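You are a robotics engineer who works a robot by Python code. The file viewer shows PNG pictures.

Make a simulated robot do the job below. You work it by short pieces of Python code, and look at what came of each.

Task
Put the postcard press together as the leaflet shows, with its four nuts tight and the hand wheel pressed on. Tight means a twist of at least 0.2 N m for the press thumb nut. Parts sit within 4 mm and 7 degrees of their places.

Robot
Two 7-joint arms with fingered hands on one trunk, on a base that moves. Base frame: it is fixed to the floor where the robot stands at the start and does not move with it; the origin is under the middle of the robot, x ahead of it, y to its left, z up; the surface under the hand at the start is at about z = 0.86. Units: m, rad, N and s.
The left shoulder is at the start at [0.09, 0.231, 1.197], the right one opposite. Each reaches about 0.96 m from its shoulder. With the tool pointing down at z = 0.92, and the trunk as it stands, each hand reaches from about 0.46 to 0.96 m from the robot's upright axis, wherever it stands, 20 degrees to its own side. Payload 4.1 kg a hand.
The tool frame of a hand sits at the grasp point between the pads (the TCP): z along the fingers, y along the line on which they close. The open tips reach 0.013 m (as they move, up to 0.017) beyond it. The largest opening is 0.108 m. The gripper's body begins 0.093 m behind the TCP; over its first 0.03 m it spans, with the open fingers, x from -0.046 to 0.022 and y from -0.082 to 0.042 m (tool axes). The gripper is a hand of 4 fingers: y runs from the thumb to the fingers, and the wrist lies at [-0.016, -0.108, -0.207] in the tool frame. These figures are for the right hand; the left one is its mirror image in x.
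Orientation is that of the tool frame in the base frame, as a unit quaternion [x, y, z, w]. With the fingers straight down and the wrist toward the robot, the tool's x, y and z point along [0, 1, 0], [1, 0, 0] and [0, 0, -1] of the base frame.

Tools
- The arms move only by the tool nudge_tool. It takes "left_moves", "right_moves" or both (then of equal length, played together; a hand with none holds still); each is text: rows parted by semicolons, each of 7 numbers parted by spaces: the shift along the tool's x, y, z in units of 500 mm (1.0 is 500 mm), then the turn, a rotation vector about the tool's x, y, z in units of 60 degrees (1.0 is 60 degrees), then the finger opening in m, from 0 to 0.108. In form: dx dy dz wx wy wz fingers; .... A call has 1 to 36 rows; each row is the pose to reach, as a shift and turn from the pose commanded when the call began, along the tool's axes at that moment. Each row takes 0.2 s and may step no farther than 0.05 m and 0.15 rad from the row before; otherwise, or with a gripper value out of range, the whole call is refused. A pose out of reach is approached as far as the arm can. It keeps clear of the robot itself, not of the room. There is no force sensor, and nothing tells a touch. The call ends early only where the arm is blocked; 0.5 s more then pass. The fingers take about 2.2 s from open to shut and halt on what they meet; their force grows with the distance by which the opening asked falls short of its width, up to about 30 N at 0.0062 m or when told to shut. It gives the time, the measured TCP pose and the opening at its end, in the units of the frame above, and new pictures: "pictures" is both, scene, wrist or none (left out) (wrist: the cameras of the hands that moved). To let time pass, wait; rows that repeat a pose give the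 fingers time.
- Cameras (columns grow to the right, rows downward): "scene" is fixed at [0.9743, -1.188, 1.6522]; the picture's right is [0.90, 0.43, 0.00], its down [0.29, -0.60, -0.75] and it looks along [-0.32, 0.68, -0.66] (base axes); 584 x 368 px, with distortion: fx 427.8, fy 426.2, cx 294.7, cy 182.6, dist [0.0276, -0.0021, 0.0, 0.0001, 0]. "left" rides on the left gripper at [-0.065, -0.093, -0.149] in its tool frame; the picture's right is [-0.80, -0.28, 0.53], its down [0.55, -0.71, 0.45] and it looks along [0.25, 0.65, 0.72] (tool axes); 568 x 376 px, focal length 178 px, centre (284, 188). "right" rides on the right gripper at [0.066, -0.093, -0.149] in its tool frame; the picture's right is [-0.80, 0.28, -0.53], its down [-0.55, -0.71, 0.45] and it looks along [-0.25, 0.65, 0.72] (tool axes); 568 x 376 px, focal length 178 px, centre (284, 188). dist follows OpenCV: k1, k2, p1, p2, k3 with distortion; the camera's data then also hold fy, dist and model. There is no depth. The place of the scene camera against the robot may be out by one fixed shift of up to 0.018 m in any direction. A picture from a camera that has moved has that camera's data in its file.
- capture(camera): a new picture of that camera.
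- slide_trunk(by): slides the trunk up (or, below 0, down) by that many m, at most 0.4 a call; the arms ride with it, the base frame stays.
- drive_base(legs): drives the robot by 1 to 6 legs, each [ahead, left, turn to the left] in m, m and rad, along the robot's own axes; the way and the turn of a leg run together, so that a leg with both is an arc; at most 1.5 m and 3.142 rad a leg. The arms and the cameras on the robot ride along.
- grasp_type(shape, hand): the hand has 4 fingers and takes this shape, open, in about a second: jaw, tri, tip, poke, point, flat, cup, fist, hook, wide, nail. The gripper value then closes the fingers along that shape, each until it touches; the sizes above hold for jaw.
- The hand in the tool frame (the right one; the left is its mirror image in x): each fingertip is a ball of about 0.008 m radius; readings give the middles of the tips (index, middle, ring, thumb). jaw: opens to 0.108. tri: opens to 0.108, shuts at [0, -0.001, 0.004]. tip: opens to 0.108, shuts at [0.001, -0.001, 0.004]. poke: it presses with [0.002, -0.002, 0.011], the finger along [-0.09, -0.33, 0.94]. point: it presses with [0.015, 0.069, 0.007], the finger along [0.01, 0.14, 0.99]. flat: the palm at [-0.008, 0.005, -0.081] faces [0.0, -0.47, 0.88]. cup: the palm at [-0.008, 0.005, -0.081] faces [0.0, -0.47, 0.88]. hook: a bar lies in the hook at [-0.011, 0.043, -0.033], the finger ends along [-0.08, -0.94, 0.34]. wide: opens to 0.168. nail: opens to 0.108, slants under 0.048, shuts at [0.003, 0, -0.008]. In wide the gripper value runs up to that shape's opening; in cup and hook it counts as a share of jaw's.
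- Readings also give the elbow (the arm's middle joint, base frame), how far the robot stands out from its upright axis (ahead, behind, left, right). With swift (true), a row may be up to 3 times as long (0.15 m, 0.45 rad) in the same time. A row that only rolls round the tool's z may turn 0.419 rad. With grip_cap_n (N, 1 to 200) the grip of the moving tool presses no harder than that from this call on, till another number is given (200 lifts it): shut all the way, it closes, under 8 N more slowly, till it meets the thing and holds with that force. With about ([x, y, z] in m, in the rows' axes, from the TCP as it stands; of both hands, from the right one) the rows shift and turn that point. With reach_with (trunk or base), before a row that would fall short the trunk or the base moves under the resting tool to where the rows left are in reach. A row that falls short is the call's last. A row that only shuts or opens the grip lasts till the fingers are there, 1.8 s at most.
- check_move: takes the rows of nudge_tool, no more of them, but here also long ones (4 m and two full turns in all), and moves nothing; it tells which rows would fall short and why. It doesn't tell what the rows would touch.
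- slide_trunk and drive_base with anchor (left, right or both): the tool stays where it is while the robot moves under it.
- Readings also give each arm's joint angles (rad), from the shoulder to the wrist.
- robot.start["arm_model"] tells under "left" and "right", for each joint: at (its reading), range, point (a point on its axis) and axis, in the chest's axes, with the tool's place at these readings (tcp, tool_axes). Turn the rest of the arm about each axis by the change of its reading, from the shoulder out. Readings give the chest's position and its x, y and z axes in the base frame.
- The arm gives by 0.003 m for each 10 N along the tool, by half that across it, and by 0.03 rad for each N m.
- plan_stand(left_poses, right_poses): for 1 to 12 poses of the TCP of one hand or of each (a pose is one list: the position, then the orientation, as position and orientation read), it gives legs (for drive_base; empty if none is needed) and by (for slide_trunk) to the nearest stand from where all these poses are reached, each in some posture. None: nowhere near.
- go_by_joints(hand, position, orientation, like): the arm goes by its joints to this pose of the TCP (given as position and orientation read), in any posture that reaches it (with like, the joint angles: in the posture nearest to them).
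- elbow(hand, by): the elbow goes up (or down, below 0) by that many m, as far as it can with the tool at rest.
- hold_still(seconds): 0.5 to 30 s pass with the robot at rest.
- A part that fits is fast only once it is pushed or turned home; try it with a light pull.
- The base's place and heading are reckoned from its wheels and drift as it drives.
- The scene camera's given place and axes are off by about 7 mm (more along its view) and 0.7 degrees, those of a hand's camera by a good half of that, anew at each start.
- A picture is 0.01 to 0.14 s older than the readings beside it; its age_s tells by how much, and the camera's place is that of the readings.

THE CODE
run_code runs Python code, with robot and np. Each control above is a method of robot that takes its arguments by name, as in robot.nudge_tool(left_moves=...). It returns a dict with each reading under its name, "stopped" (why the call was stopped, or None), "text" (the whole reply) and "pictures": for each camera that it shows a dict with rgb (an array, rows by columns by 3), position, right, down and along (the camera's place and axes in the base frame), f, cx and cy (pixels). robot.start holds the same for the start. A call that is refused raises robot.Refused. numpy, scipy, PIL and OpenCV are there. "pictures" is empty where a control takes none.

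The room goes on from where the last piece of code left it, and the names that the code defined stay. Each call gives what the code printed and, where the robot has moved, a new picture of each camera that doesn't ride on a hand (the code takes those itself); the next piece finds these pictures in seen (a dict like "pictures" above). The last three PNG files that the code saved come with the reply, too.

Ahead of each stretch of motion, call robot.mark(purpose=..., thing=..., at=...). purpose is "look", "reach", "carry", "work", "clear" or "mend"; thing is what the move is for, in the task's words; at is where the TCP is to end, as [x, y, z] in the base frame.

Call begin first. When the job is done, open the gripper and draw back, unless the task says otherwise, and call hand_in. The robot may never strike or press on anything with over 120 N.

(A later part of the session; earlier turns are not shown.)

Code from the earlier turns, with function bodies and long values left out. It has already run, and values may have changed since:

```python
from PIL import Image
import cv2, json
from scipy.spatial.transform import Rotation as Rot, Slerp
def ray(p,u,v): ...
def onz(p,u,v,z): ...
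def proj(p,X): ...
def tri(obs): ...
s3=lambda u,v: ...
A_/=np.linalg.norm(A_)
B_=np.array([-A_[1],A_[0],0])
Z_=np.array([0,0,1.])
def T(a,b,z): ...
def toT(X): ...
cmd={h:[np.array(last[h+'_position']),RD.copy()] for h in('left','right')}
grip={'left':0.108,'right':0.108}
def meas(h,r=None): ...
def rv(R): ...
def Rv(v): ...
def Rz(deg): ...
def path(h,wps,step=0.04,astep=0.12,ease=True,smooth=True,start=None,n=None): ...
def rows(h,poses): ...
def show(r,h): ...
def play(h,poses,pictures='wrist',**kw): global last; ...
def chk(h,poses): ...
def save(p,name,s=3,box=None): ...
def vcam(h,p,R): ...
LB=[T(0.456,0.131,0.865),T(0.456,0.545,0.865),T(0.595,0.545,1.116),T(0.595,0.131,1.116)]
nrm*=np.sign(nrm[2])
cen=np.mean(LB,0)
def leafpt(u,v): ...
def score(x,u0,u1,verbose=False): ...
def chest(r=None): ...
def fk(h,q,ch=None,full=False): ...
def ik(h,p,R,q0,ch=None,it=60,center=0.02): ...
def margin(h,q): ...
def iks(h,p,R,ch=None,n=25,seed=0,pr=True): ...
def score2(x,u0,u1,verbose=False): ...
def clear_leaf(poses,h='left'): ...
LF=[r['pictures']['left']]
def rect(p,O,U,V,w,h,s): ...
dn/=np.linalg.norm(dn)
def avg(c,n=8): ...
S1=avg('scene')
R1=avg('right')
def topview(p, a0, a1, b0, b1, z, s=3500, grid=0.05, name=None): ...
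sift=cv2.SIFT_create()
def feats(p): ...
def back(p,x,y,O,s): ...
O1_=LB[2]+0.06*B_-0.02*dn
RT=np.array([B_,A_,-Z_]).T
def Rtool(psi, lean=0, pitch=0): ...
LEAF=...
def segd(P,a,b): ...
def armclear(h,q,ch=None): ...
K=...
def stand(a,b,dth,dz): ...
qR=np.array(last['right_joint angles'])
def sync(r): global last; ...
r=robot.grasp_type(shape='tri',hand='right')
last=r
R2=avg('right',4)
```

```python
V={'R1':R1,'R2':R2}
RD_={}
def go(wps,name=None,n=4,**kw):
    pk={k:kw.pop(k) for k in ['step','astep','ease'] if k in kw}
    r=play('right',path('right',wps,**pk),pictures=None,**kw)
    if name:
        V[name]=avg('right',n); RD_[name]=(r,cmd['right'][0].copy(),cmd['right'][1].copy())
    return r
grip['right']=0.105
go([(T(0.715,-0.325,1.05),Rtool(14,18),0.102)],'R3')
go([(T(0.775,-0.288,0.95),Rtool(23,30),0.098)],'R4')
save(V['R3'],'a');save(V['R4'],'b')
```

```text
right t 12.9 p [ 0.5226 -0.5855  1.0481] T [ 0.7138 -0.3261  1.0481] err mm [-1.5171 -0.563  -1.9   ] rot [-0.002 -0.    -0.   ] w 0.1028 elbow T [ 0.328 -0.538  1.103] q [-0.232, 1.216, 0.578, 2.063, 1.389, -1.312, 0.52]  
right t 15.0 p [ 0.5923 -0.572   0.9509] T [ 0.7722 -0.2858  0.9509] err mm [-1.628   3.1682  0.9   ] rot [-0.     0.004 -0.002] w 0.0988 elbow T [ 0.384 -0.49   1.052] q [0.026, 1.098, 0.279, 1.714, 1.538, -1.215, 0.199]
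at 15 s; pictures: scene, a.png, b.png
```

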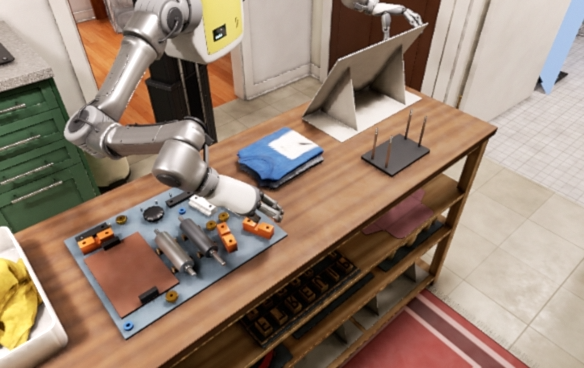

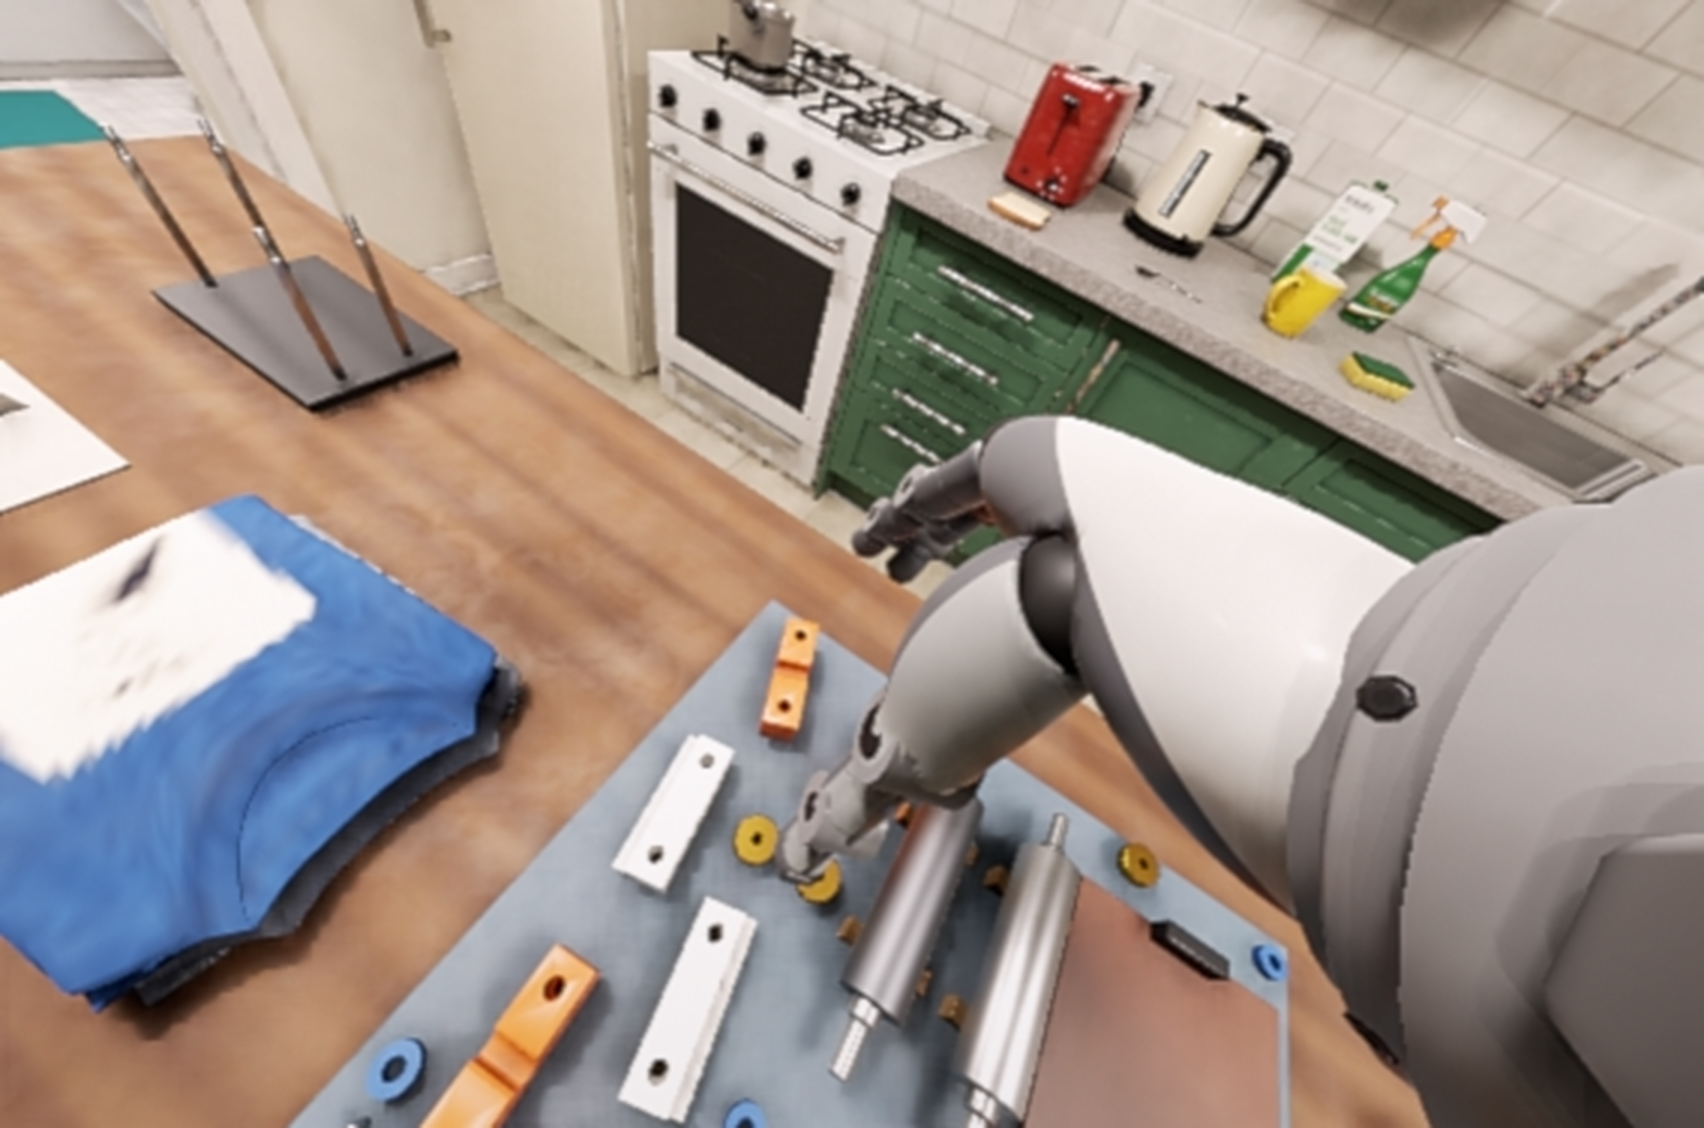

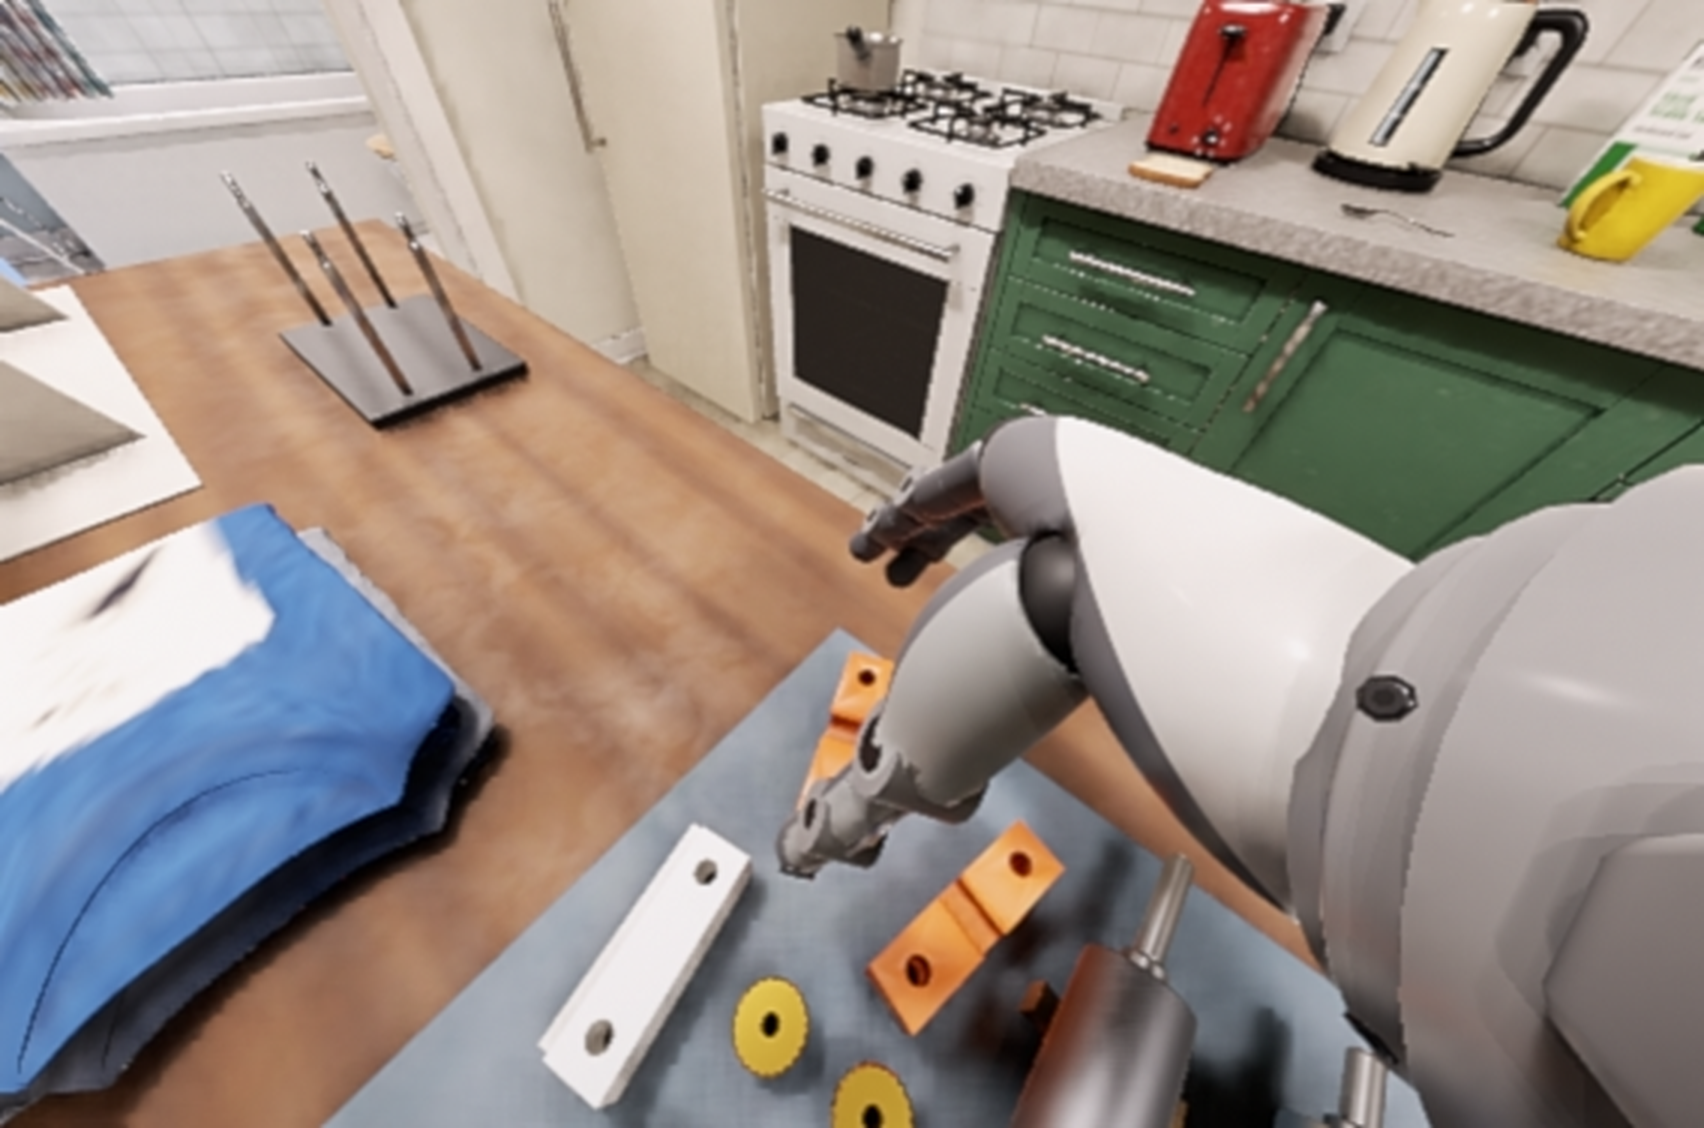

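```python
from scipy.optimize import least_squares
V['S']=S1
OBS={}
def add(v,d,s=3,box=(0,0)):
    for k,(x,y) in d.items(): OBS[(v,k)]=np.array([(x+.5)/s-.5+box[0],(y+.5)/s-.5+box[1]])
add('R1',dict(O1f=(788,565),O1n=(768,602),O2f=(829,648),O2n=(785,667),O3f=(617,699),O3n=(553,747),W1f=(716,618),W1n=(679,656),W2f=(703,707),W2n=(661,759),N1=(733,669),N2=(763,702),T1l=(611,798),T1r=(655,854),P1=(521,713),P2=(553,846),P3=(694,805),P4=(995,836),N3=(739,1027),O4l=(823,1033),O4r=(868,1097),T2l=(770,1086),mNL=(437,739),mFL=(775,538),
 tNL=(420,42),tFL=(481,56),tNR=(521,174),tFR=(576,178),fNL=(427,160),fFL=(479,164),fNR=(516,273),fFR=(563,270),k1=(785,87),k2=(816,124),k3=(846,162),k4=(877,200),k5=(908,239)))
add('R2',dict(O1f=(736,607),O1n=(713,647),O2f=(776,689),O2n=(727,711),O3f=(547,756),O3n=(478,808),W1f=(657,664),W1n=(616,706),W2f=(638,758),W2n=(589,814),N1=(673,717),N2=(704,748),T1l=(538,856),T1r=(582,911),P1=(449,772),P2=(476,908),P3=(626,858),P4=(943,876),N3=(661,1085),O4l=(751,1086),mNL=(359,800),mFL=(724,577),
 tNL=(363,91),tFL=(427,101),tNR=(463,222),tFR=(521,226),fNL=(377,203),fFL=(432,204),fNR=(464,316),fFR=(516,311),k1=(762,105),k2=(792,145),k3=(823,182),k4=(853,219),k5=(884,258)))
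add('R3',dict(O1f=(800,636),O1n=(784,706),O3f=(553,987),W1f=(706,761),W1n=(656,855),W2f=(714,932),W2n=(658,1069),N1=(756,838),P1=(396,1071),N4=(1141,863),P4=(1269,962),mFL=(773,600),
 tNL=(108,128),tFL=(202,119),tNR=(259,228),tFR=(350,214),fNL=(211,284),fNR=(339,376),fFR=(408,353),k1=(668,96),k2=(711,119),k3=(756,144),k4=(802,168),k5=(850,193)))
add('R4',dict(O1f=(866,677),O2f=(1020,864),O2n=(917,970),W1f=(705,872),W1n=(598,1037),N1=(770,1024),N2=(872,1114),mFL=(837,628),
 tNL=(225,173),tFL=(310,163),tNR=(307,231),tFR=(401,213),fNL=(328,322),fFL=(393,304),fNR=(408,391),fFR=(476,367),k1=(780,144),k2=(821,154),k3=(864,167),k4=(912,180),k5=(963,195)))
add('S',dict(O1f=(1487,472),O1n=(1357,425),O2f=(1229,567),O2n=(1173,466),O3f=(1113,185),O3n=(1033,121),W1f=(1312,341),W1n=(1210,279),W2f=(1087,322),W2n=(987,264),N1=(1179,389),N2=(1092,449),T1l=(935,228),T1r=(812,290),P1=(1122,121),P2=(881,178),P3=(888,351),P4=(512,1156),N3=(461,408),N4=(815,947),O4l=(362,510),O4r=(203,581),T2l=(335,467),mNL=(1099,61),mFL=(1630,520)),7,(55,160))
add('S',dict(tNR=(322,397),tFR=(501,488),tNL=(737,178),tFL=(909,256),fNR=(268,762),fFR=(434,866),fNL=(665,524),fFL=(829,612)),12,(350,95))
def camfix(p,dt,dr):
    """shift and turn a camera in its own axes"""
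    M=np.array([p['right'],p['down'],p['along']]).T
    U,_,Wt=np.linalg.svd(M);M=U@Wt
    q=dict(p);q['position']=np.array(p['position'])+M@dt;M=M@Rv(dr);q['right'],q['down'],q['along']=M.T;return q
def worldfix(p,dt,yaw,c=np.zeros(3)):
    R=Rv([0,0,yaw]);q=dict(p);q['position']=R@(p['position']-c)+c+dt
    for k in('right','down','along'):q[k]=R@p[k]
    return q
PT={};HE=np.zeros(6);SC=np.zeros(6);VD={}
def cam(v):
    if v[0]=='S': return camfix(V[v],SC[:3],SC[3:])
    return camfix(V[v],HE[:3],HE[3:])
def BA(sig=0.35,extra=None,verbose=True):
    global HE,SC
    names=sorted({k for v,k in OBS if sum(1 for vv,kk in OBS if kk==k)>=2})
    views=sorted({v for v,k in OBS if v[0]!='S'})
    X0=[tri([(cam(v),*OBS[(v,k)]) for v,kk in OBS if kk==k])[0] for k in names]
    idx={v:([names.index(k) for vv,k in OBS if vv==v and k in names],np.array([OBS[(vv,k)] for vv,k in OBS if vv==v and k in names])) for v in {v for v,k in OBS}}
    n0=15+6*len(views)
    def cams(x):
        C={}
        for v in idx:
            if v[0]=='S': C[v]=camfix(V[v],x[6:9],x[9:12])
            else:
                j=15+6*views.index(v); c=camfix(V[v],x[:3]+x[j:j+3],x[3:6]+x[j+3:j+6])
                C[v]=worldfix(c,np.array([x[12],x[13],0]),x[14]) if v=='R1' else c
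        return C
    def f(x):
        X=x[n0:].reshape(-1,3);C=cams(x);r=[]
        for v,(ii,uv) in idx.items():
            w=np.array([0.5 if names[i][0] in 'tfmk' else 1 for i in ii])[:,None]
            r.append((w*(proj(C[v],X[ii])-uv)/sig).ravel())
        r+= [x[:3]/0.003,x[3:6]/0.006,x[6:9]/0.015,x[9:12]/0.012,x[12:14]/0.003,[x[14]/0.005],(x[15:n0].reshape(-1,6)/np.array([3e-4]*3+[8e-4]*3)).ravel()]
        if extra: r.append(extra(dict(zip(names,X))))
        return np.concatenate(r)
    x0=np.r_[HE,SC,np.zeros(3+6*len(views)),np.ravel(X0)]
    s=least_squares(f,x0,loss='soft_l1',x_scale=1e-3,max_nfev=40);x=s.x
    HE,SC=x[:6],x[6:12];C=cams(x);X=x[n0:].reshape(-1,3);PT.update(zip(names,X));VD.update(C)
    sd=np.sqrt(np.diag(np.linalg.inv(s.jac.T@s.jac)))
    if verbose:
        print('HE',HE*1000,'sd',sd[:6]*1000);print('SC',SC*1000,'R1',x[12:15]*1000)
        for v,(ii,uv) in idx.items():
            e=np.linalg.norm(proj(C[v],X[ii])-uv,axis=1);print(v,'rms',np.sqrt((e**2).mean()).round(2),[(names[i],round(a,1)) for i,a in zip(ii,e) if a>0.8])
    return dict(zip(names,sd[n0:].reshape(-1,3)))
sd=BA()
for k in PT: print(k,toT(PT[k]),(sd[k]*1000).round(1))
```

```text
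HE [ 1.4465 -3.614   0.2207 -7.3771 -9.2897  2.2845] sd [2.175  3.8143 2.3605 2.983  4.2466 4.6898]
SC [13.4986  8.3046  0.9666 12.3008  2.2537  0.1288] R1 [ 1.5258 -0.593   1.4091]
R4 rms 0.35 []
R2 rms 0.39 [('O2n', np.float64(0.9)), ('tNL', np.float64(1.0))]
S rms 0.3 []
R1 rms 0.39 [('O2n', np.float64(0.8)), ('O4l', np.float64(0.8)), ('mFL', np.float64(1.0)), ('tNR', np.float64(0.8))]
R3 rms 0.36 [('tNL', np.float64(1.3))]
N1 [ 0.69   -0.3269  0.8824] [3.2 2.4 3.4]
N2 [ 0.695  -0.3656  0.8815] [3.2 2.5 3.5]
N3 [ 0.5327 -0.524   0.8829] [3.4 3.2 4. ]
N4 [ 0.8159 -0.5393  0.8816] [3.3 3.  4.3]
O1f [ 0.8034 -0.2752  0.8941] [3.2 2.2 3.3]
O1n [ 0.7562 -0.2956  0.8942] [3.2 2.3 3.3]
O2f [ 0.781  -0.3666  0.8936] [3.2 2.4 3.6]
O2n [ 0.7304 -0.3549  0.8929] [3.2 2.5 3.7]
O3f [ 0.5932 -0.2906  0.8955] [3.3 2.4 3.2]
O3n [ 0.5418 -0.2936  0.8959] [3.4 2.4 3.3]
O4l [ 0.5702 -0.5721  0.8947] [3.5 3.3 4.2]
O4r [ 0.5669 -0.6246  0.8957] [3.5 3.6 4.3]
P1 [ 0.542  -0.2581  0.876 ] [3.4 2.4 3.2]
P2 [ 0.5108 -0.3473  0.8763] [3.5 2.6 3.6]
P3 [ 0.5975 -0.3925  0.8751] [3.3 2.7 3.6]
P4 [ 0.8153 -0.6356  0.8719] [3.4 3.3 4.7]
T1l [ 0.5541 -0.3469  0.8796] [3.4 2.6 3.5]
T1r [ 0.5552 -0.3988  0.8797] [3.4 2.7 3.6]
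T2l [ 0.5273 -0.5681  0.8788] [3.5 3.4 4.2]
W1f [ 0.705  -0.2787  0.8874] [3.2 2.3 3.3]
W1n [ 0.6546 -0.2892  0.8893] [3.3 2.3 3.2]
W2f [ 0.6447 -0.3355  0.8885] [3.3 2.4 3.4]
W2n [ 0.5946 -0.3469  0.8885] [3.3 2.5 3.5]
fFL [0.8231 0.2972 0.8761] [4.4 3.  3. ]
fFR [0.8233 0.142  0.8753] [4.  2.6 2.9]
fNL [0.7712 0.2971 0.8756] [4.3 2.9 2.9]
fNR [0.7713 0.1418 0.8758] [3.9 2.5 2.8]
k1 [1.7332 0.7036 0.8249] [31.3 10.   9.3]
k2 [1.7144 0.5699 0.8322] [30.   8.2  9.2]
k3 [1.72   0.4583 0.8294] [29.5  6.6  9.4]
k4 [1.721  0.3427 0.8298] [29.8  5.5  9.7]
k5 [1.7112 0.2212 0.8328] [29.8  4.8 10.1]
mFL [ 0.8316 -0.2359  0.8652] [3.4 2.4 3.7]
mNL [ 0.4959 -0.2407  0.8694] [3.6 2.6 4.4]
tFL [0.8229 0.2965 0.9826] [4.4 2.6 2.4]
tFR [0.8238 0.1416 0.9824] [4.  2.3 2.4]
tNL [0.7718 0.2973 0.9823] [4.4 2.7 2.5]
tNR [0.7719 0.1423 0.9827] [4.  2.3 2.3]
at 15 s; pictures: none, as the robot has not moved
```

```python
def extra(X):
    r=[]
    for grp in (['O1f','O1n','O2f','O2n','O3f','O3n','O4l','O4r'],['W1f','W1n','W2f','W2n'],['N1','N2','N3','N4'],['P1','P2','P3','P4'],['T1l','T1r','T2l'],['mFL','mNL'],['tNL','tNR','tFL','tFR'],['fNL','fNR','fFL','fFR']):
        z=np.array([X[k][2] for k in grp]); r+=list((z-z.mean())/2e-4)
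    for s in('NL','NR','FL','FR'): r+=list((X['t'+s]-X['f'+s])[:2]/2e-4)
    r+=list((X['tNL']-X['tNR']-X['tFL']+X['tFR'])[:2]/2e-4)
    return np.array(r)
sd=BA(extra=extra)
for k in ['O1f','O1n','O3f','O3n','W1f','N1','P1','T1l','mNL','tNL','tNR','tFR','fNR']: print(k,toT(PT[k]),(sd[k]*1000).round(1))
def overlay(v,name,box,s=8,pts=(),circ=(),lines=(),c=None):
    c=c or cam(v); im=Image.fromarray(V[v]['rgb']).crop(box); im=np.array(im.resize((int(im.width*s),int(im.height*s)),Image.BICUBIC))
    f=lambda X:((np.atleast_2d(proj(c,X))-box[:2]+.5)*s-.5)
    for X in pts: cv2.drawMarker(im,tuple(int(round(t)) for t in f(X)[0]),(0,255,0),cv2.MARKER_CROSS,10,1)
    for X,rad,*ax in circ:
        n=ax[0] if ax else (X-c['position']); n=np.array(n,float)/np.linalg.norm(n); u=np.cross(n,[.3,.5,.81]);u/=np.linalg.norm(u);w=np.cross(n,u)
        th=np.linspace(0,2*np.pi,40)[:,None]; cv2.polylines(im,[(f(X+rad*(np.cos(th)*u+np.sin(th)*w))*16).astype(np.int32)],True,(0,255,255),1,cv2.LINE_AA,4)
    for L in lines: cv2.polylines(im,[(f(np.array(L))*16).astype(np.int32)],False,(255,0,255),1,cv2.LINE_AA,4)
    if name: Image.fromarray(im).save(name+'.png')
    return im
r=RD_['R4'][0];p,R=meas('right',r)
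overlay('R4','a',(240,150,360,310),8,circ=[(p+R@t,0.008) for t in r['right_fingertips']]);
for v in('R3','R4'):
    r=RD_[v][0];p,R=meas('right',r);c=V[v];print(R.T@(c['position']-p),R.T@c['along'],R.T@c['right'])
```

```text
HE [ 1.0884 -5.2742 -0.1667 -6.507  -6.9891 -0.2163] sd [2.0923 3.3246 2.1574 2.6147 2.9154 3.3751]
SC [13.0291 -2.5146  0.9801  3.3606  3.3729 -2.8797] R1 [ 1.7342 -0.506   0.7566]
R4 rms 0.34 []
R2 rms 0.41 [('O2n', np.float64(1.1)), ('tNL', np.float64(0.9))]
S rms 0.34 []
R1 rms 0.41 [('O2n', np.float64(1.1)), ('O4l', np.float64(0.9)), ('mFL', np.float64(0.9))]
R3 rms 0.44 [('tNL', np.float64(1.7))]
O1f [ 0.8043 -0.2747  0.8961] [3.1 2.  2.5]
O1n [ 0.7572 -0.2951  0.8961] [3.1 2.1 2.5]
O3f [ 0.5944 -0.2902  0.8961] [3.3 2.2 2.5]
O3n [ 0.5431 -0.2932  0.8961] [3.4 2.2 2.5]
W1f [ 0.7061 -0.2785  0.8897] [3.1 2.1 2.5]
N1 [ 0.6912 -0.3264  0.8839] [3.1 2.2 2.6]
P1 [ 0.5432 -0.2575  0.8756] [3.4 2.1 2.7]
T1l [ 0.5555 -0.3465  0.88  ] [3.3 2.4 2.7]
mNL [ 0.4971 -0.2399  0.8677] [3.6 2.3 3. ]
tNL [0.7719 0.2968 0.9832] [4.2 2.1 2.1]
tNR [0.7723 0.1422 0.9832] [3.8 1.8 2.1]
tFR [0.8239 0.142  0.9832] [3.8 1.8 2.1]
fNR [0.7723 0.1422 0.8764] [3.8 1.8 2.4]
[ 0.0655 -0.0922 -0.1476] [-0.2502  0.6469  0.7203] [-0.7976  0.2839 -0.5321]
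[ 0.0619 -0.0921 -0.1473] [-0.2496  0.6499  0.7178] [-0.7979  0.2819 -0.5328]
at 15 s; pictures: a.png
```

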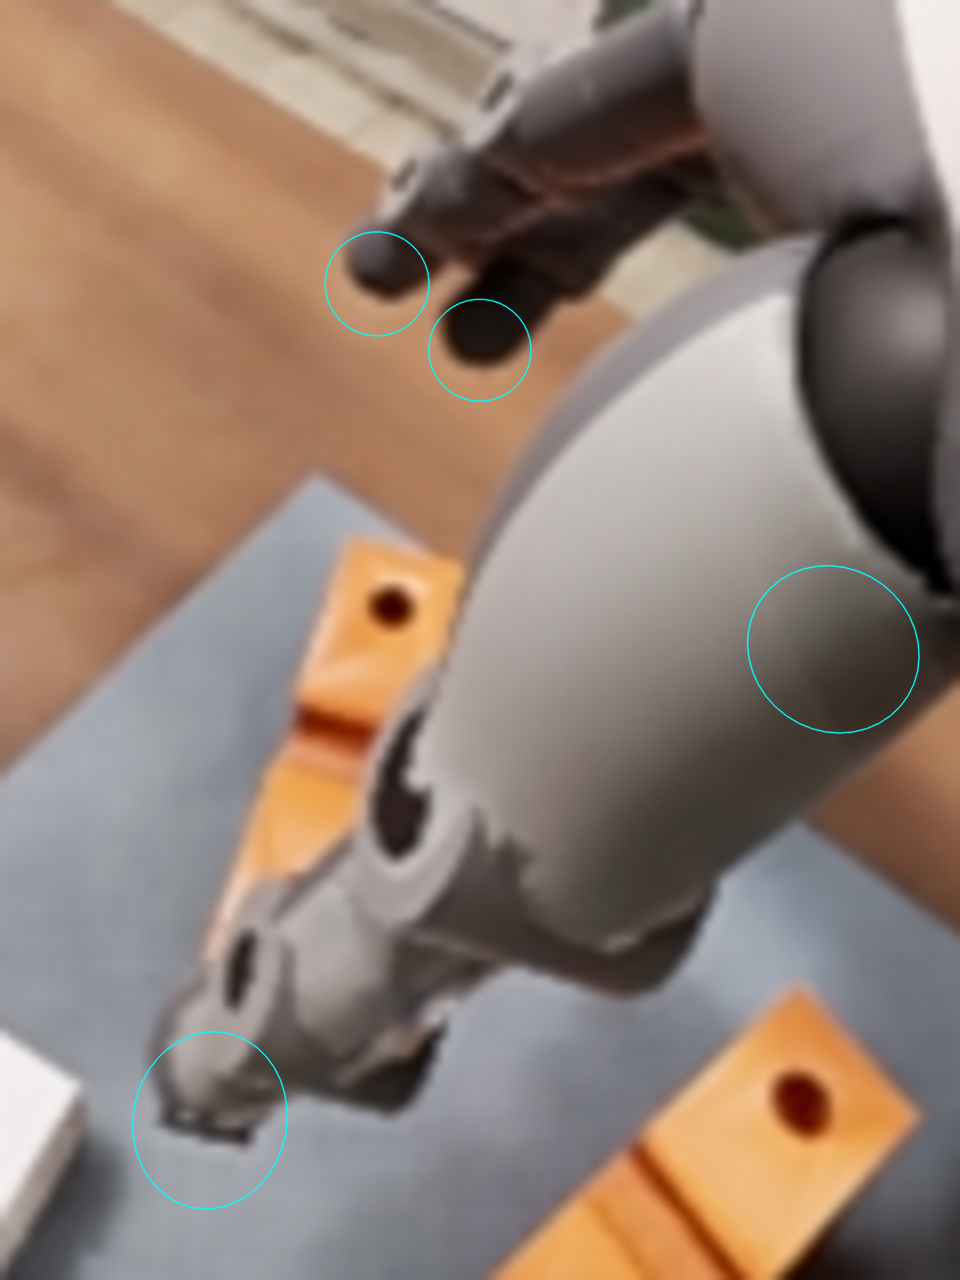

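```python
rc=robot.capture(camera='right'); print(rc.keys()); print({k:v for k,v in rc.items() if k not in('pictures',)})
def Mcam(c):
    M=np.array([c['right'],c['down'],c['along']]).T;U,_,Wt=np.linalg.svd(M);return U@Wt
Ms=[]
for v,r in [('R1',robot.start),('R3',RD_['R3'][0]),('R4',RD_['R4'][0])]:
    p,R=meas('right',r);Ms.append(R.T@Mcam(V[v]))
MC=Rot.from_matrix(Ms).mean().as_matrix();print(MC.T)
CP=np.array([0.066,-0.093,-0.149])
def tcp_from_cam(c):
    R=Mcam(c)@MC.T;return c['position']-R@CP,R
for v in('R3','R4'):
    p,R=tcp_from_cam(V[v]);r,pc,Rc=RD_[v];print(v,(p-pc)*1000,rv(R@Rc.T),(meas('right',r)[0]-pc)*1000)
print(rc['pictures']['right']['position'],V['R4']['position'])
```

```text
dict_keys(['stopped', 'text', 'taken', 'pictures'])
{'stopped': None, 'text': 'taken', 'taken': ''}
[[-0.7978  0.2828 -0.5325]
 [-0.5485 -0.707   0.4464]
 [-0.2502  0.6482  0.7192]]
R3 [-0.9586 -0.6685 -3.559 ] [-0.002   0.0014  0.0007] [-1.5171 -0.563  -1.9   ]
R4 [-0.4258  0.4199 -2.3695] [ 0.0003  0.0015 -0.0023] [-1.628   3.1682  0.9   ]
[ 0.5005 -0.5908  1.1098] [ 0.5005 -0.5908  1.1098]
at 15 s; pictures: none, as the robot has not moved
```

```python
def boxlines(c,u,L,W,H):
    """c: middle of top face, u: long axis"""
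    u=np.array(u)/np.linalg.norm(u);w=np.cross(Z_,u)
    top=[c+sx*u*L/2+sy*w*W/2 for sx,sy in[(1,1),(1,-1),(-1,-1),(-1,1),(1,1)]]
    return [top]+[[t,t-H*Z_] for t in top[:4]]
def blk(n,e=('f','n')): return (PT[n+e[0]]+PT[n+e[1]])/2,PT[n+e[0]]-PT[n+e[1]]
p,R=tcp_from_cam(V['R4']);r=RD_['R4'][0]
Ls=boxlines(*blk('O1'),0.076,0.022,0.028)+boxlines(*blk('O2'),0.076,0.022,0.028)+boxlines(*blk('W1'),0.076,0.022,0.022)
overlay('R4','a',(170,150,370,376),6,circ=[(p+R@t,0.008) for t in r['right_fingertips']]+[(PT[k],0.004,Z_) for k in('O1f','O2f','O2n','W1f','W1n')]+[(PT['N1'],0.012,Z_)],lines=Ls);
Ls=sum([boxlines(*blk(k),0.076,0.022,0.028) for k in('O1','O2','O3')],[])+sum([boxlines(*blk(k),0.076,0.022,0.022) for k in('W1','W2')],[])
overlay('S','b',(175,165,290,260),12,lines=Ls);
```

```text
at 15 s; pictures: a.png, b.png
```

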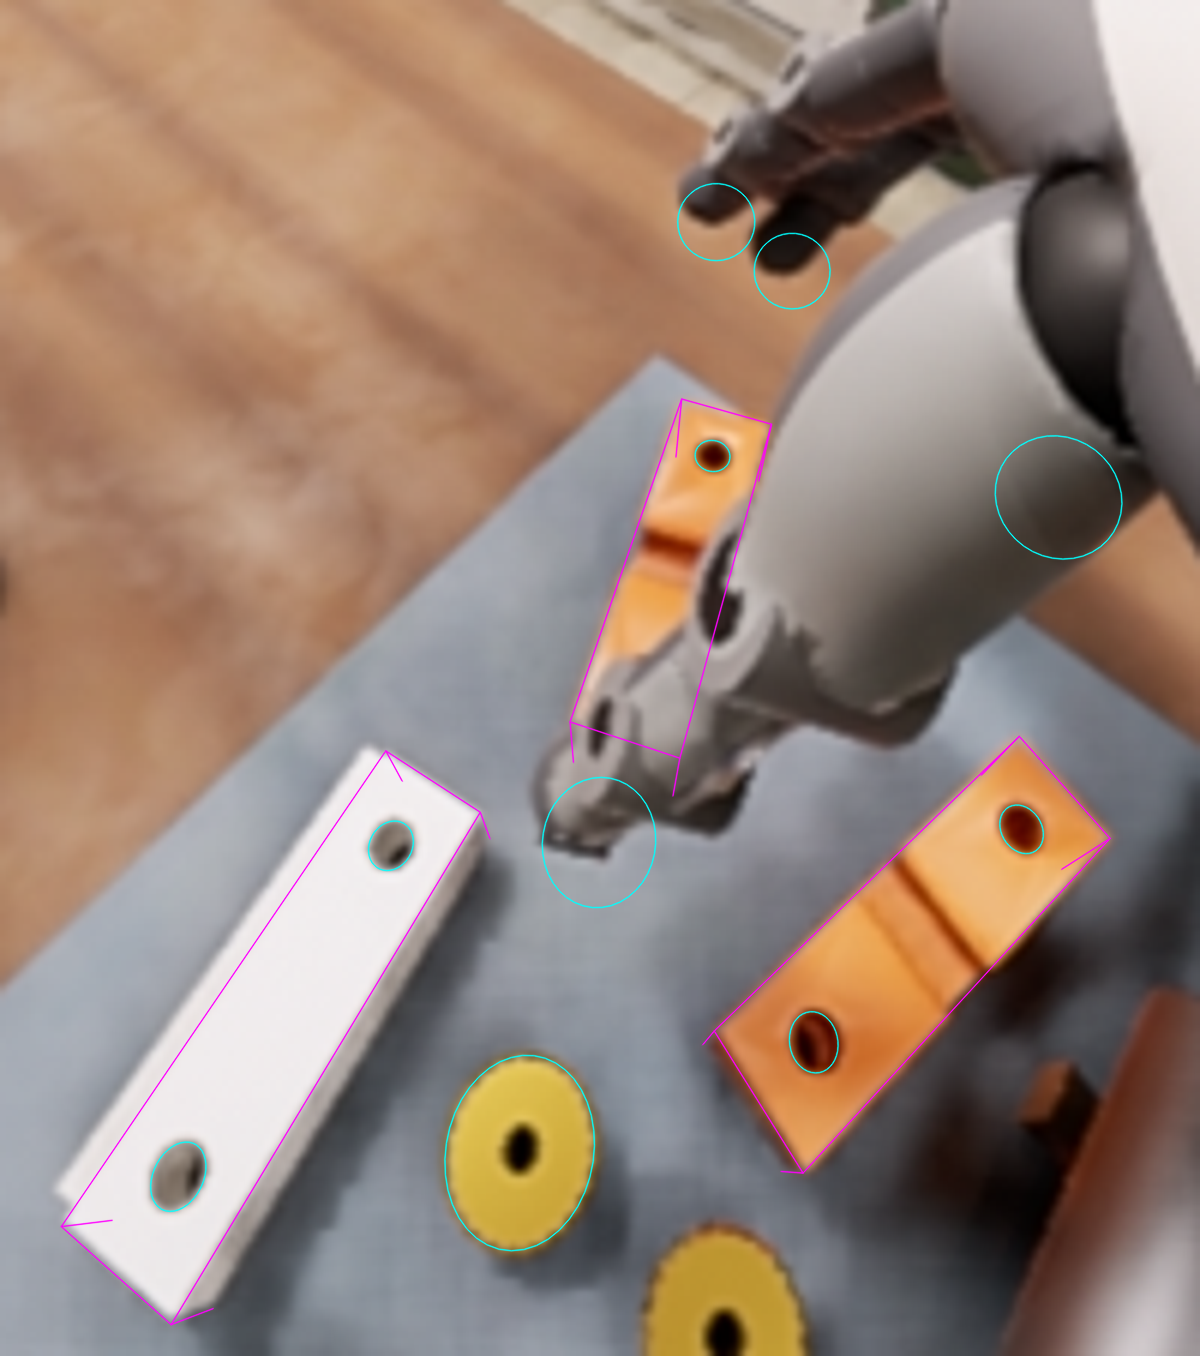

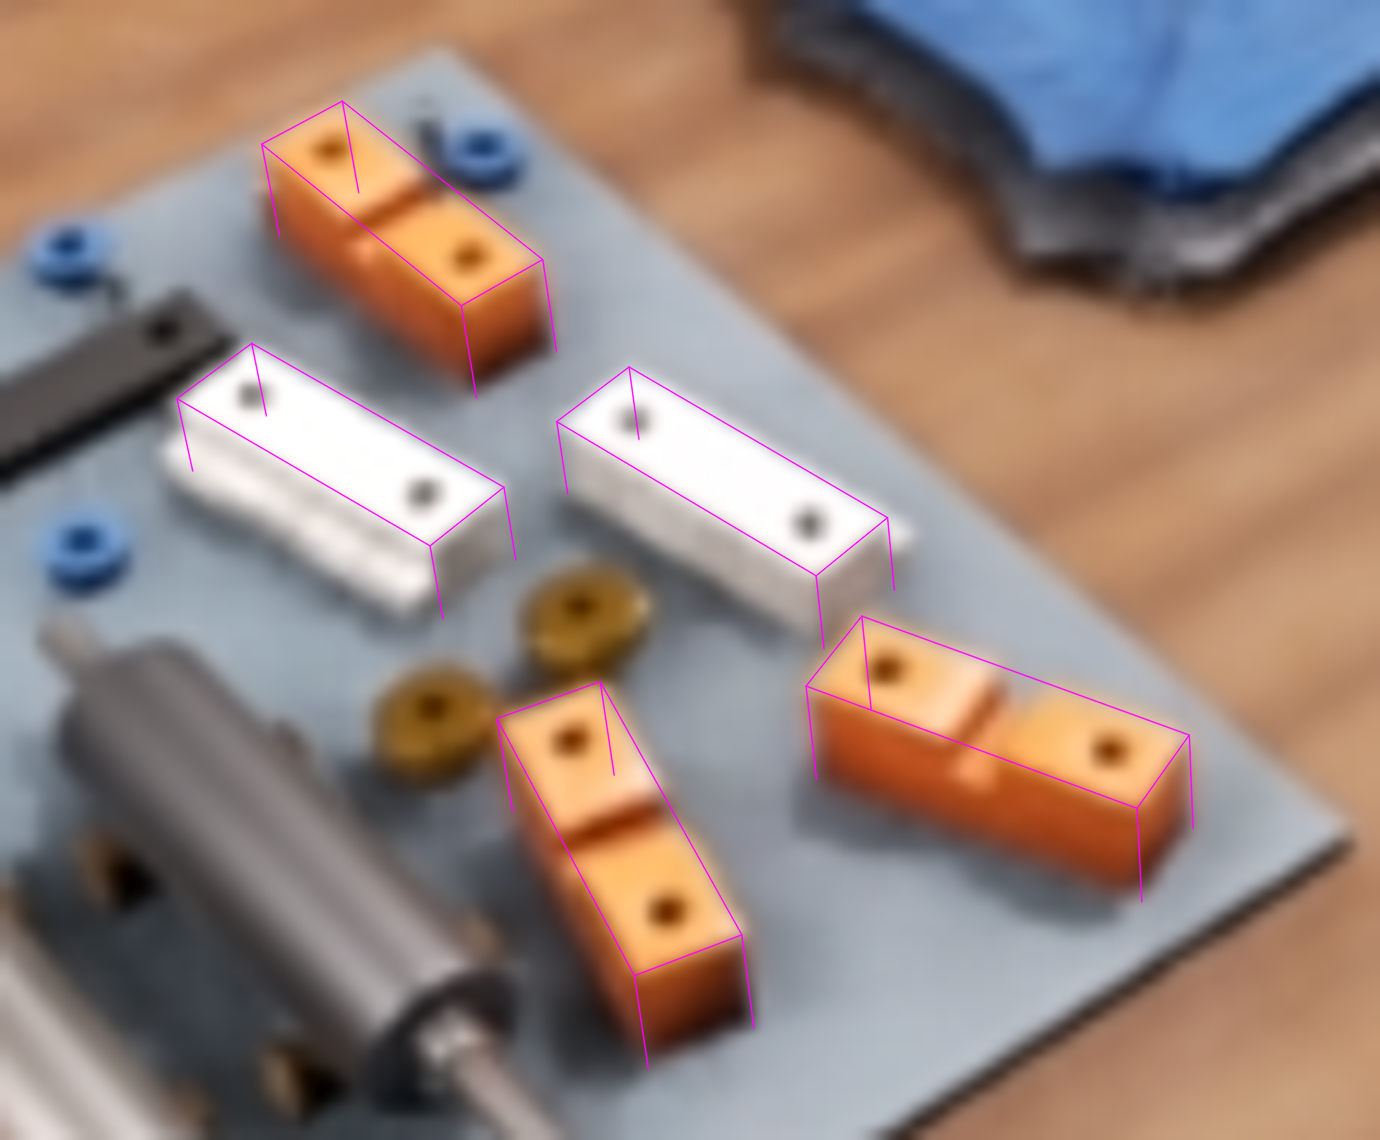

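```python
FT=[(np.array(RD_['R4'][0]['right_fingertips'][0]),np.array([288.2,182.2])),(np.array(RD_['R4'][0]['right_fingertips'][1]),np.array([300.1,190.4]))]
def toolcam(he=None):
    he=HE if he is None else he
    return camfix(dict(position=CP,right=MC[:,0],down=MC[:,1],along=MC[:,2],f=177.9,cx=284.,cy=188.),he[:3],he[3:])
import inspect
def BA(sig=0.35,extra=None,verbose=True):
    global HE,SC
    names=sorted({k for v,k in OBS if sum(1 for vv,kk in OBS if kk==k)>=2})
    views=sorted({v for v,k in OBS if v[0]!='S'})
    X0=[tri([(cam(v),*OBS[(v,k)]) for v,kk in OBS if kk==k])[0] for k in names]
    idx={v:([names.index(k) for vv,k in OBS if vv==v and k in names],np.array([OBS[(vv,k)] for vv,k in OBS if vv==v and k in names])) for v in {v for v,k in OBS}}
    n0=15+6*len(views)
    def cams(x):
        C={}
        for v in idx:
            if v[0]=='S': C[v]=camfix(V[v],x[6:9],x[9:12])
            else:
                j=15+6*views.index(v); c=camfix(V[v],x[:3]+x[j:j+3],x[3:6]+x[j+3:j+6])
                C[v]=worldfix(c,np.array([x[12],x[13],0]),x[14]) if v=='R1' else c
        return C
    def f(x):
        X=x[n0:].reshape(-1,3);C=cams(x);r=[]
        for v,(ii,uv) in idx.items():
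            w=np.array([0.5 if names[i][0] in 'tfmk' else 1 for i in ii])[:,None]
            r.append((w*(proj(C[v],X[ii])-uv)/sig).ravel())
        r+= [x[:3]/0.003,x[3:6]/0.006,x[6:9]/0.015,x[9:12]/0.012,x[12:14]/0.003,[x[14]/0.005],(x[15:n0].reshape(-1,6)/np.array([3e-4]*3+[8e-4]*3)).ravel()]
        tc=toolcam(x[:6]); r+=[(proj(tc,a)-b)/1.0 for a,b in FT]
        if extra: r.append(extra(dict(zip(names,X))))
        return np.concatenate(r)
    x0=np.r_[HE,SC,np.zeros(3+6*len(views)),np.ravel(X0)]
    s=least_squares(f,x0,loss='soft_l1',x_scale=1e-3,max_nfev=40);x=s.x
    HE,SC=x[:6],x[6:12];C=cams(x);X=x[n0:].reshape(-1,3);PT.update(zip(names,X));VD.update(C)
    sd=np.sqrt(np.diag(np.linalg.inv(s.jac.T@s.jac)))
    if verbose:
        print('HE',HE*1000,'sd',sd[:6]*1000);print('SC',SC*1000,'R1',x[12:15]*1000,'tips',[(proj(toolcam(),a)-b).round(1) for a,b in FT])
        print('viewfix',{v:(x[15+6*i:21+6*i]*1000).round(1).tolist() for i,v in enumerate(views)})
        for v,(ii,uv) in idx.items():
            e=np.linalg.norm(proj(C[v],X[ii])-uv,axis=1);print(v,'rms',np.sqrt((e**2).mean()).round(2),[(names[i],float(round(a,1))) for i,a in zip(ii,e) if a>0.8])
    return dict(zip(names,sd[n0:].reshape(-1,3)))
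sd=BA(extra=extra)
for k in ['O1f','O1n','O3f','O3n','W1f','N1','P1','T1l','mNL','tNL','tNR','tFR','fNR']: print(k,toT(PT[k]),(sd[k]*1000).round(1))
```

```text
HE [ 2.6082 -0.3682 -1.7362 -6.4899 -9.5346 -1.451 ] sd [1.1319 1.0947 2.3996 2.4521 2.54   3.3166]
SC [10.4694 -1.5827 -1.0419  2.8706  1.4963 -4.6736] R1 [ 1.207  -0.2267  0.8903] tips [array([-0.1,  0.4]), array([0.6, 0.4])]
viewfix {'R1': [-0.0, 0.0, 0.1, 0.2, 0.1, 0.1], 'R2': [-0.2, -0.0, -0.1, -0.8, -0.4, 0.3], 'R3': [0.7, -0.2, -0.0, 1.0, 0.4, 0.1], 'R4': [-0.1, 0.1, 0.0, -0.3, -0.2, -0.9]}
R4 rms 0.33 []
R2 rms 0.41 [('O2n', 1.0), ('O4l', 0.8), ('tNL', 0.9)]
S rms 0.35 [('tFR', 0.8)]
R1 rms 0.41 [('O2n', 1.1), ('O4l', 1.0), ('mFL', 0.9)]
R3 rms 0.44 [('tNL', 1.7)]
O1f [ 0.8015 -0.2784  0.8938] [2.  1.  2.1]
O1n [ 0.7544 -0.2989  0.8938] [2.  1.1 2.1]
O3f [ 0.5911 -0.2944  0.8938] [1.8 1.3 2.1]
O3n [ 0.5396 -0.2975  0.8938] [1.9 1.4 2.1]
W1f [ 0.7031 -0.2824  0.8873] [1.8 1.1 2.2]
N1 [ 0.6883 -0.3305  0.8815] [1.9 1.1 2.2]
P1 [ 0.5395 -0.2617  0.8732] [1.8 1.4 2.3]
T1l [ 0.5521 -0.351   0.8776] [1.9 1.5 2.3]
mNL [ 0.4933 -0.2441  0.8653] [2.  1.7 2.7]
tNL [0.7678 0.2948 0.9813] [2.6 1.9 1.9]
tNR [0.7685 0.1396 0.9814] [2.2 1.5 1.9]
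tFR [0.8203 0.1395 0.9813] [2.2 1.6 1.9]
fNR [0.7685 0.1396 0.8742] [2.2 1.5 2.1]
at 15 s; pictures: none, as the robot has not moved
```

```python
def snap(name,n=4,resync=True):
    V[name]=avg('right',n); p,R=tcp_from_cam(V[name])
    print(name,'actual-cmd T mm',toT(p-cmd['right'][0])*1000,'rot',toT(rv(R@cmd['right'][1].T)).round(4),'TCP T',toT(p))
    RD_[name]=(last,p,R)
    if resync: cmd['right']=[p,R]
def go(wps,name=None,n=4,resync=True,**kw):
    pk={k:kw.pop(k) for k in ['step','astep','ease'] if k in kw}
    r=play('right',path('right',wps,**pk),pictures=None,**kw)
    if name: snap(name,n,resync)
    return r
def fingers(g,h='right',**kw):
    r=play(h,[(cmd[h][0],cmd[h][1],g)],pictures=None,**kw); print(r[h+'_fingertips']); return r
def yawof(u): t=toT(u); return np.degrees(np.arctan2(t[1],t[0]))
cmd['right']=list(tcp_from_cam(V['R4']))
GC=np.array([-0.001,0,0.004])
c,u=blk('O1'); Rg=Rtool(yawof(u),30); pg=c-0.009*Z_-Rg@GC
print(yawof(u),toT(pg))
robot.mark(purpose='reach',thing='first orange bearing block',at=pg.tolist())
go([(pg+0.03*Z_,Rg,0.094),(pg,Rg,0.092)],'g1a',step=0.02)
overlay('g1a','a',(200,150,370,330),6,lines=boxlines(c,u,0.076,0.022,0.026),circ=[(RD_['g1a'][1]+RD_['g1a'][2]@t,0.008) for t in last['right_fingertips']]);
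```

```text
23.533668496392462 [ 0.7784 -0.2897  0.8888]
right t 16.3 p [ 0.5947 -0.577   0.8904] T [ 0.7764 -0.2894  0.8904] err mm [-1.6626  1.1005  1.6091] rot [-0.001  0.003 -0.002] w 0.0911 elbow T [ 0.383 -0.475  1.025] q [0.037, 1.028, 0.22, 1.625, 1.51, -1.169, 0.087]  
g1a actual-cmd T mm [ 0.1776 -0.5526 -0.9169] rot [-0.0023  0.0008 -0.0018] TCP T [ 0.7786 -0.2903  0.8879]
at 16 s; pictures: scene, a.png
```

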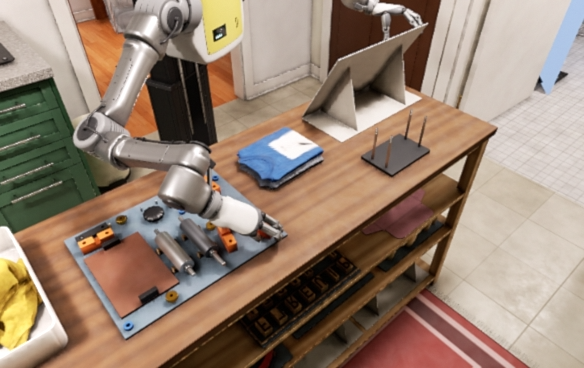

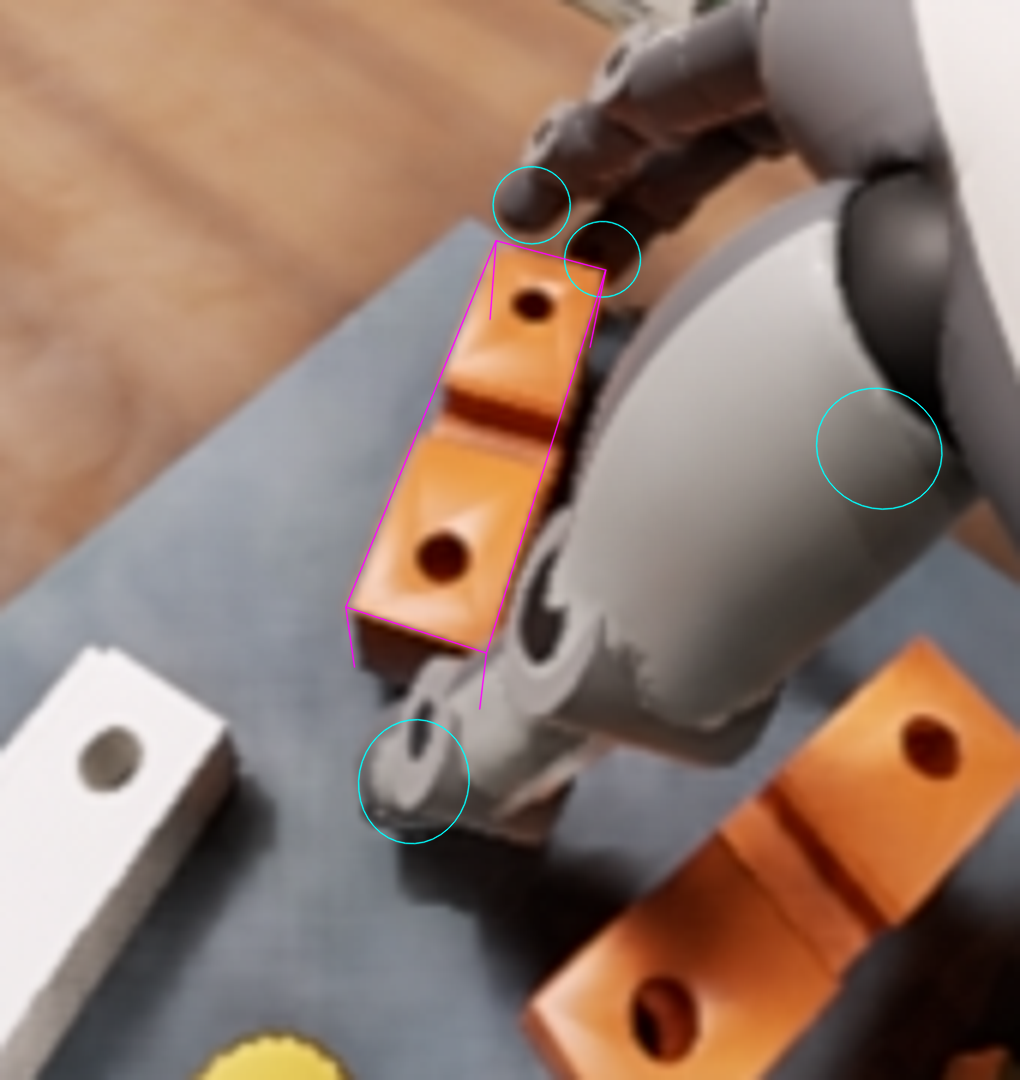

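```python
fingers(0.0,grip_cap_n=15); snap('g1b',resync=False)
robot.mark(purpose='carry',thing='first orange bearing block',at=T(0.794,0.2948,0.893).tolist())
go([(cmd['right'][0]+0.06*Z_,)],'g1c',step=0.03)
print(last['right_fingertips'])
a=overlay('g1b',None,(220,160,340,310),7);b=overlay('g1c',None,(220,160,340,310),7)
Image.fromarray(np.hstack([a,b])).save('a.png')
```

```text
right t 17.6 p [ 0.5947 -0.5767  0.8902] T [ 0.7763 -0.2891  0.8902] err mm [-1.6032  1.9779  2.326 ] rot [ 0.003 -0.     0.005] w 0.0703 elbow T [ 0.384 -0.477  1.027] q [0.037, 1.026, 0.22, 1.621, 1.515, -1.171, 0.077]  
[[0.0102, 0.0421, 0.004], [-0.0102, 0.0436, 0.0031], [-0.0267, -0.0076, -0.062], [-0.0053, -0.0448, 0.0022]]
g1b actual-cmd T mm [-1.3039  0.4258  1.077 ] rot [ 0.0047 -0.0004  0.0048] TCP T [ 0.7773 -0.2898  0.889 ]
right t 18.9 p [ 0.5939 -0.5769  0.9497] T [ 0.7757 -0.2896  0.9497] err mm [-2.4032  1.7779  1.826 ] rot [ 0.003 -0.     0.005] w 0.0699 elbow T [ 0.387 -0.488  1.054] q [0.04, 1.1, 0.278, 1.688, 1.557, -1.227, 0.169]  
g1c actual-cmd T mm [-2.0631  1.7617  1.7302] rot [ 0.0053 -0.0019  0.0063] TCP T [ 0.7765 -0.2885  0.9496]
[[0.0098, 0.0412, 0.004], [-0.0096, 0.0424, 0.0041], [-0.0275, -0.004, -0.071], [-0.0044, -0.046, 0.0026]]
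at 19 s; pictures: scene, a.png
```

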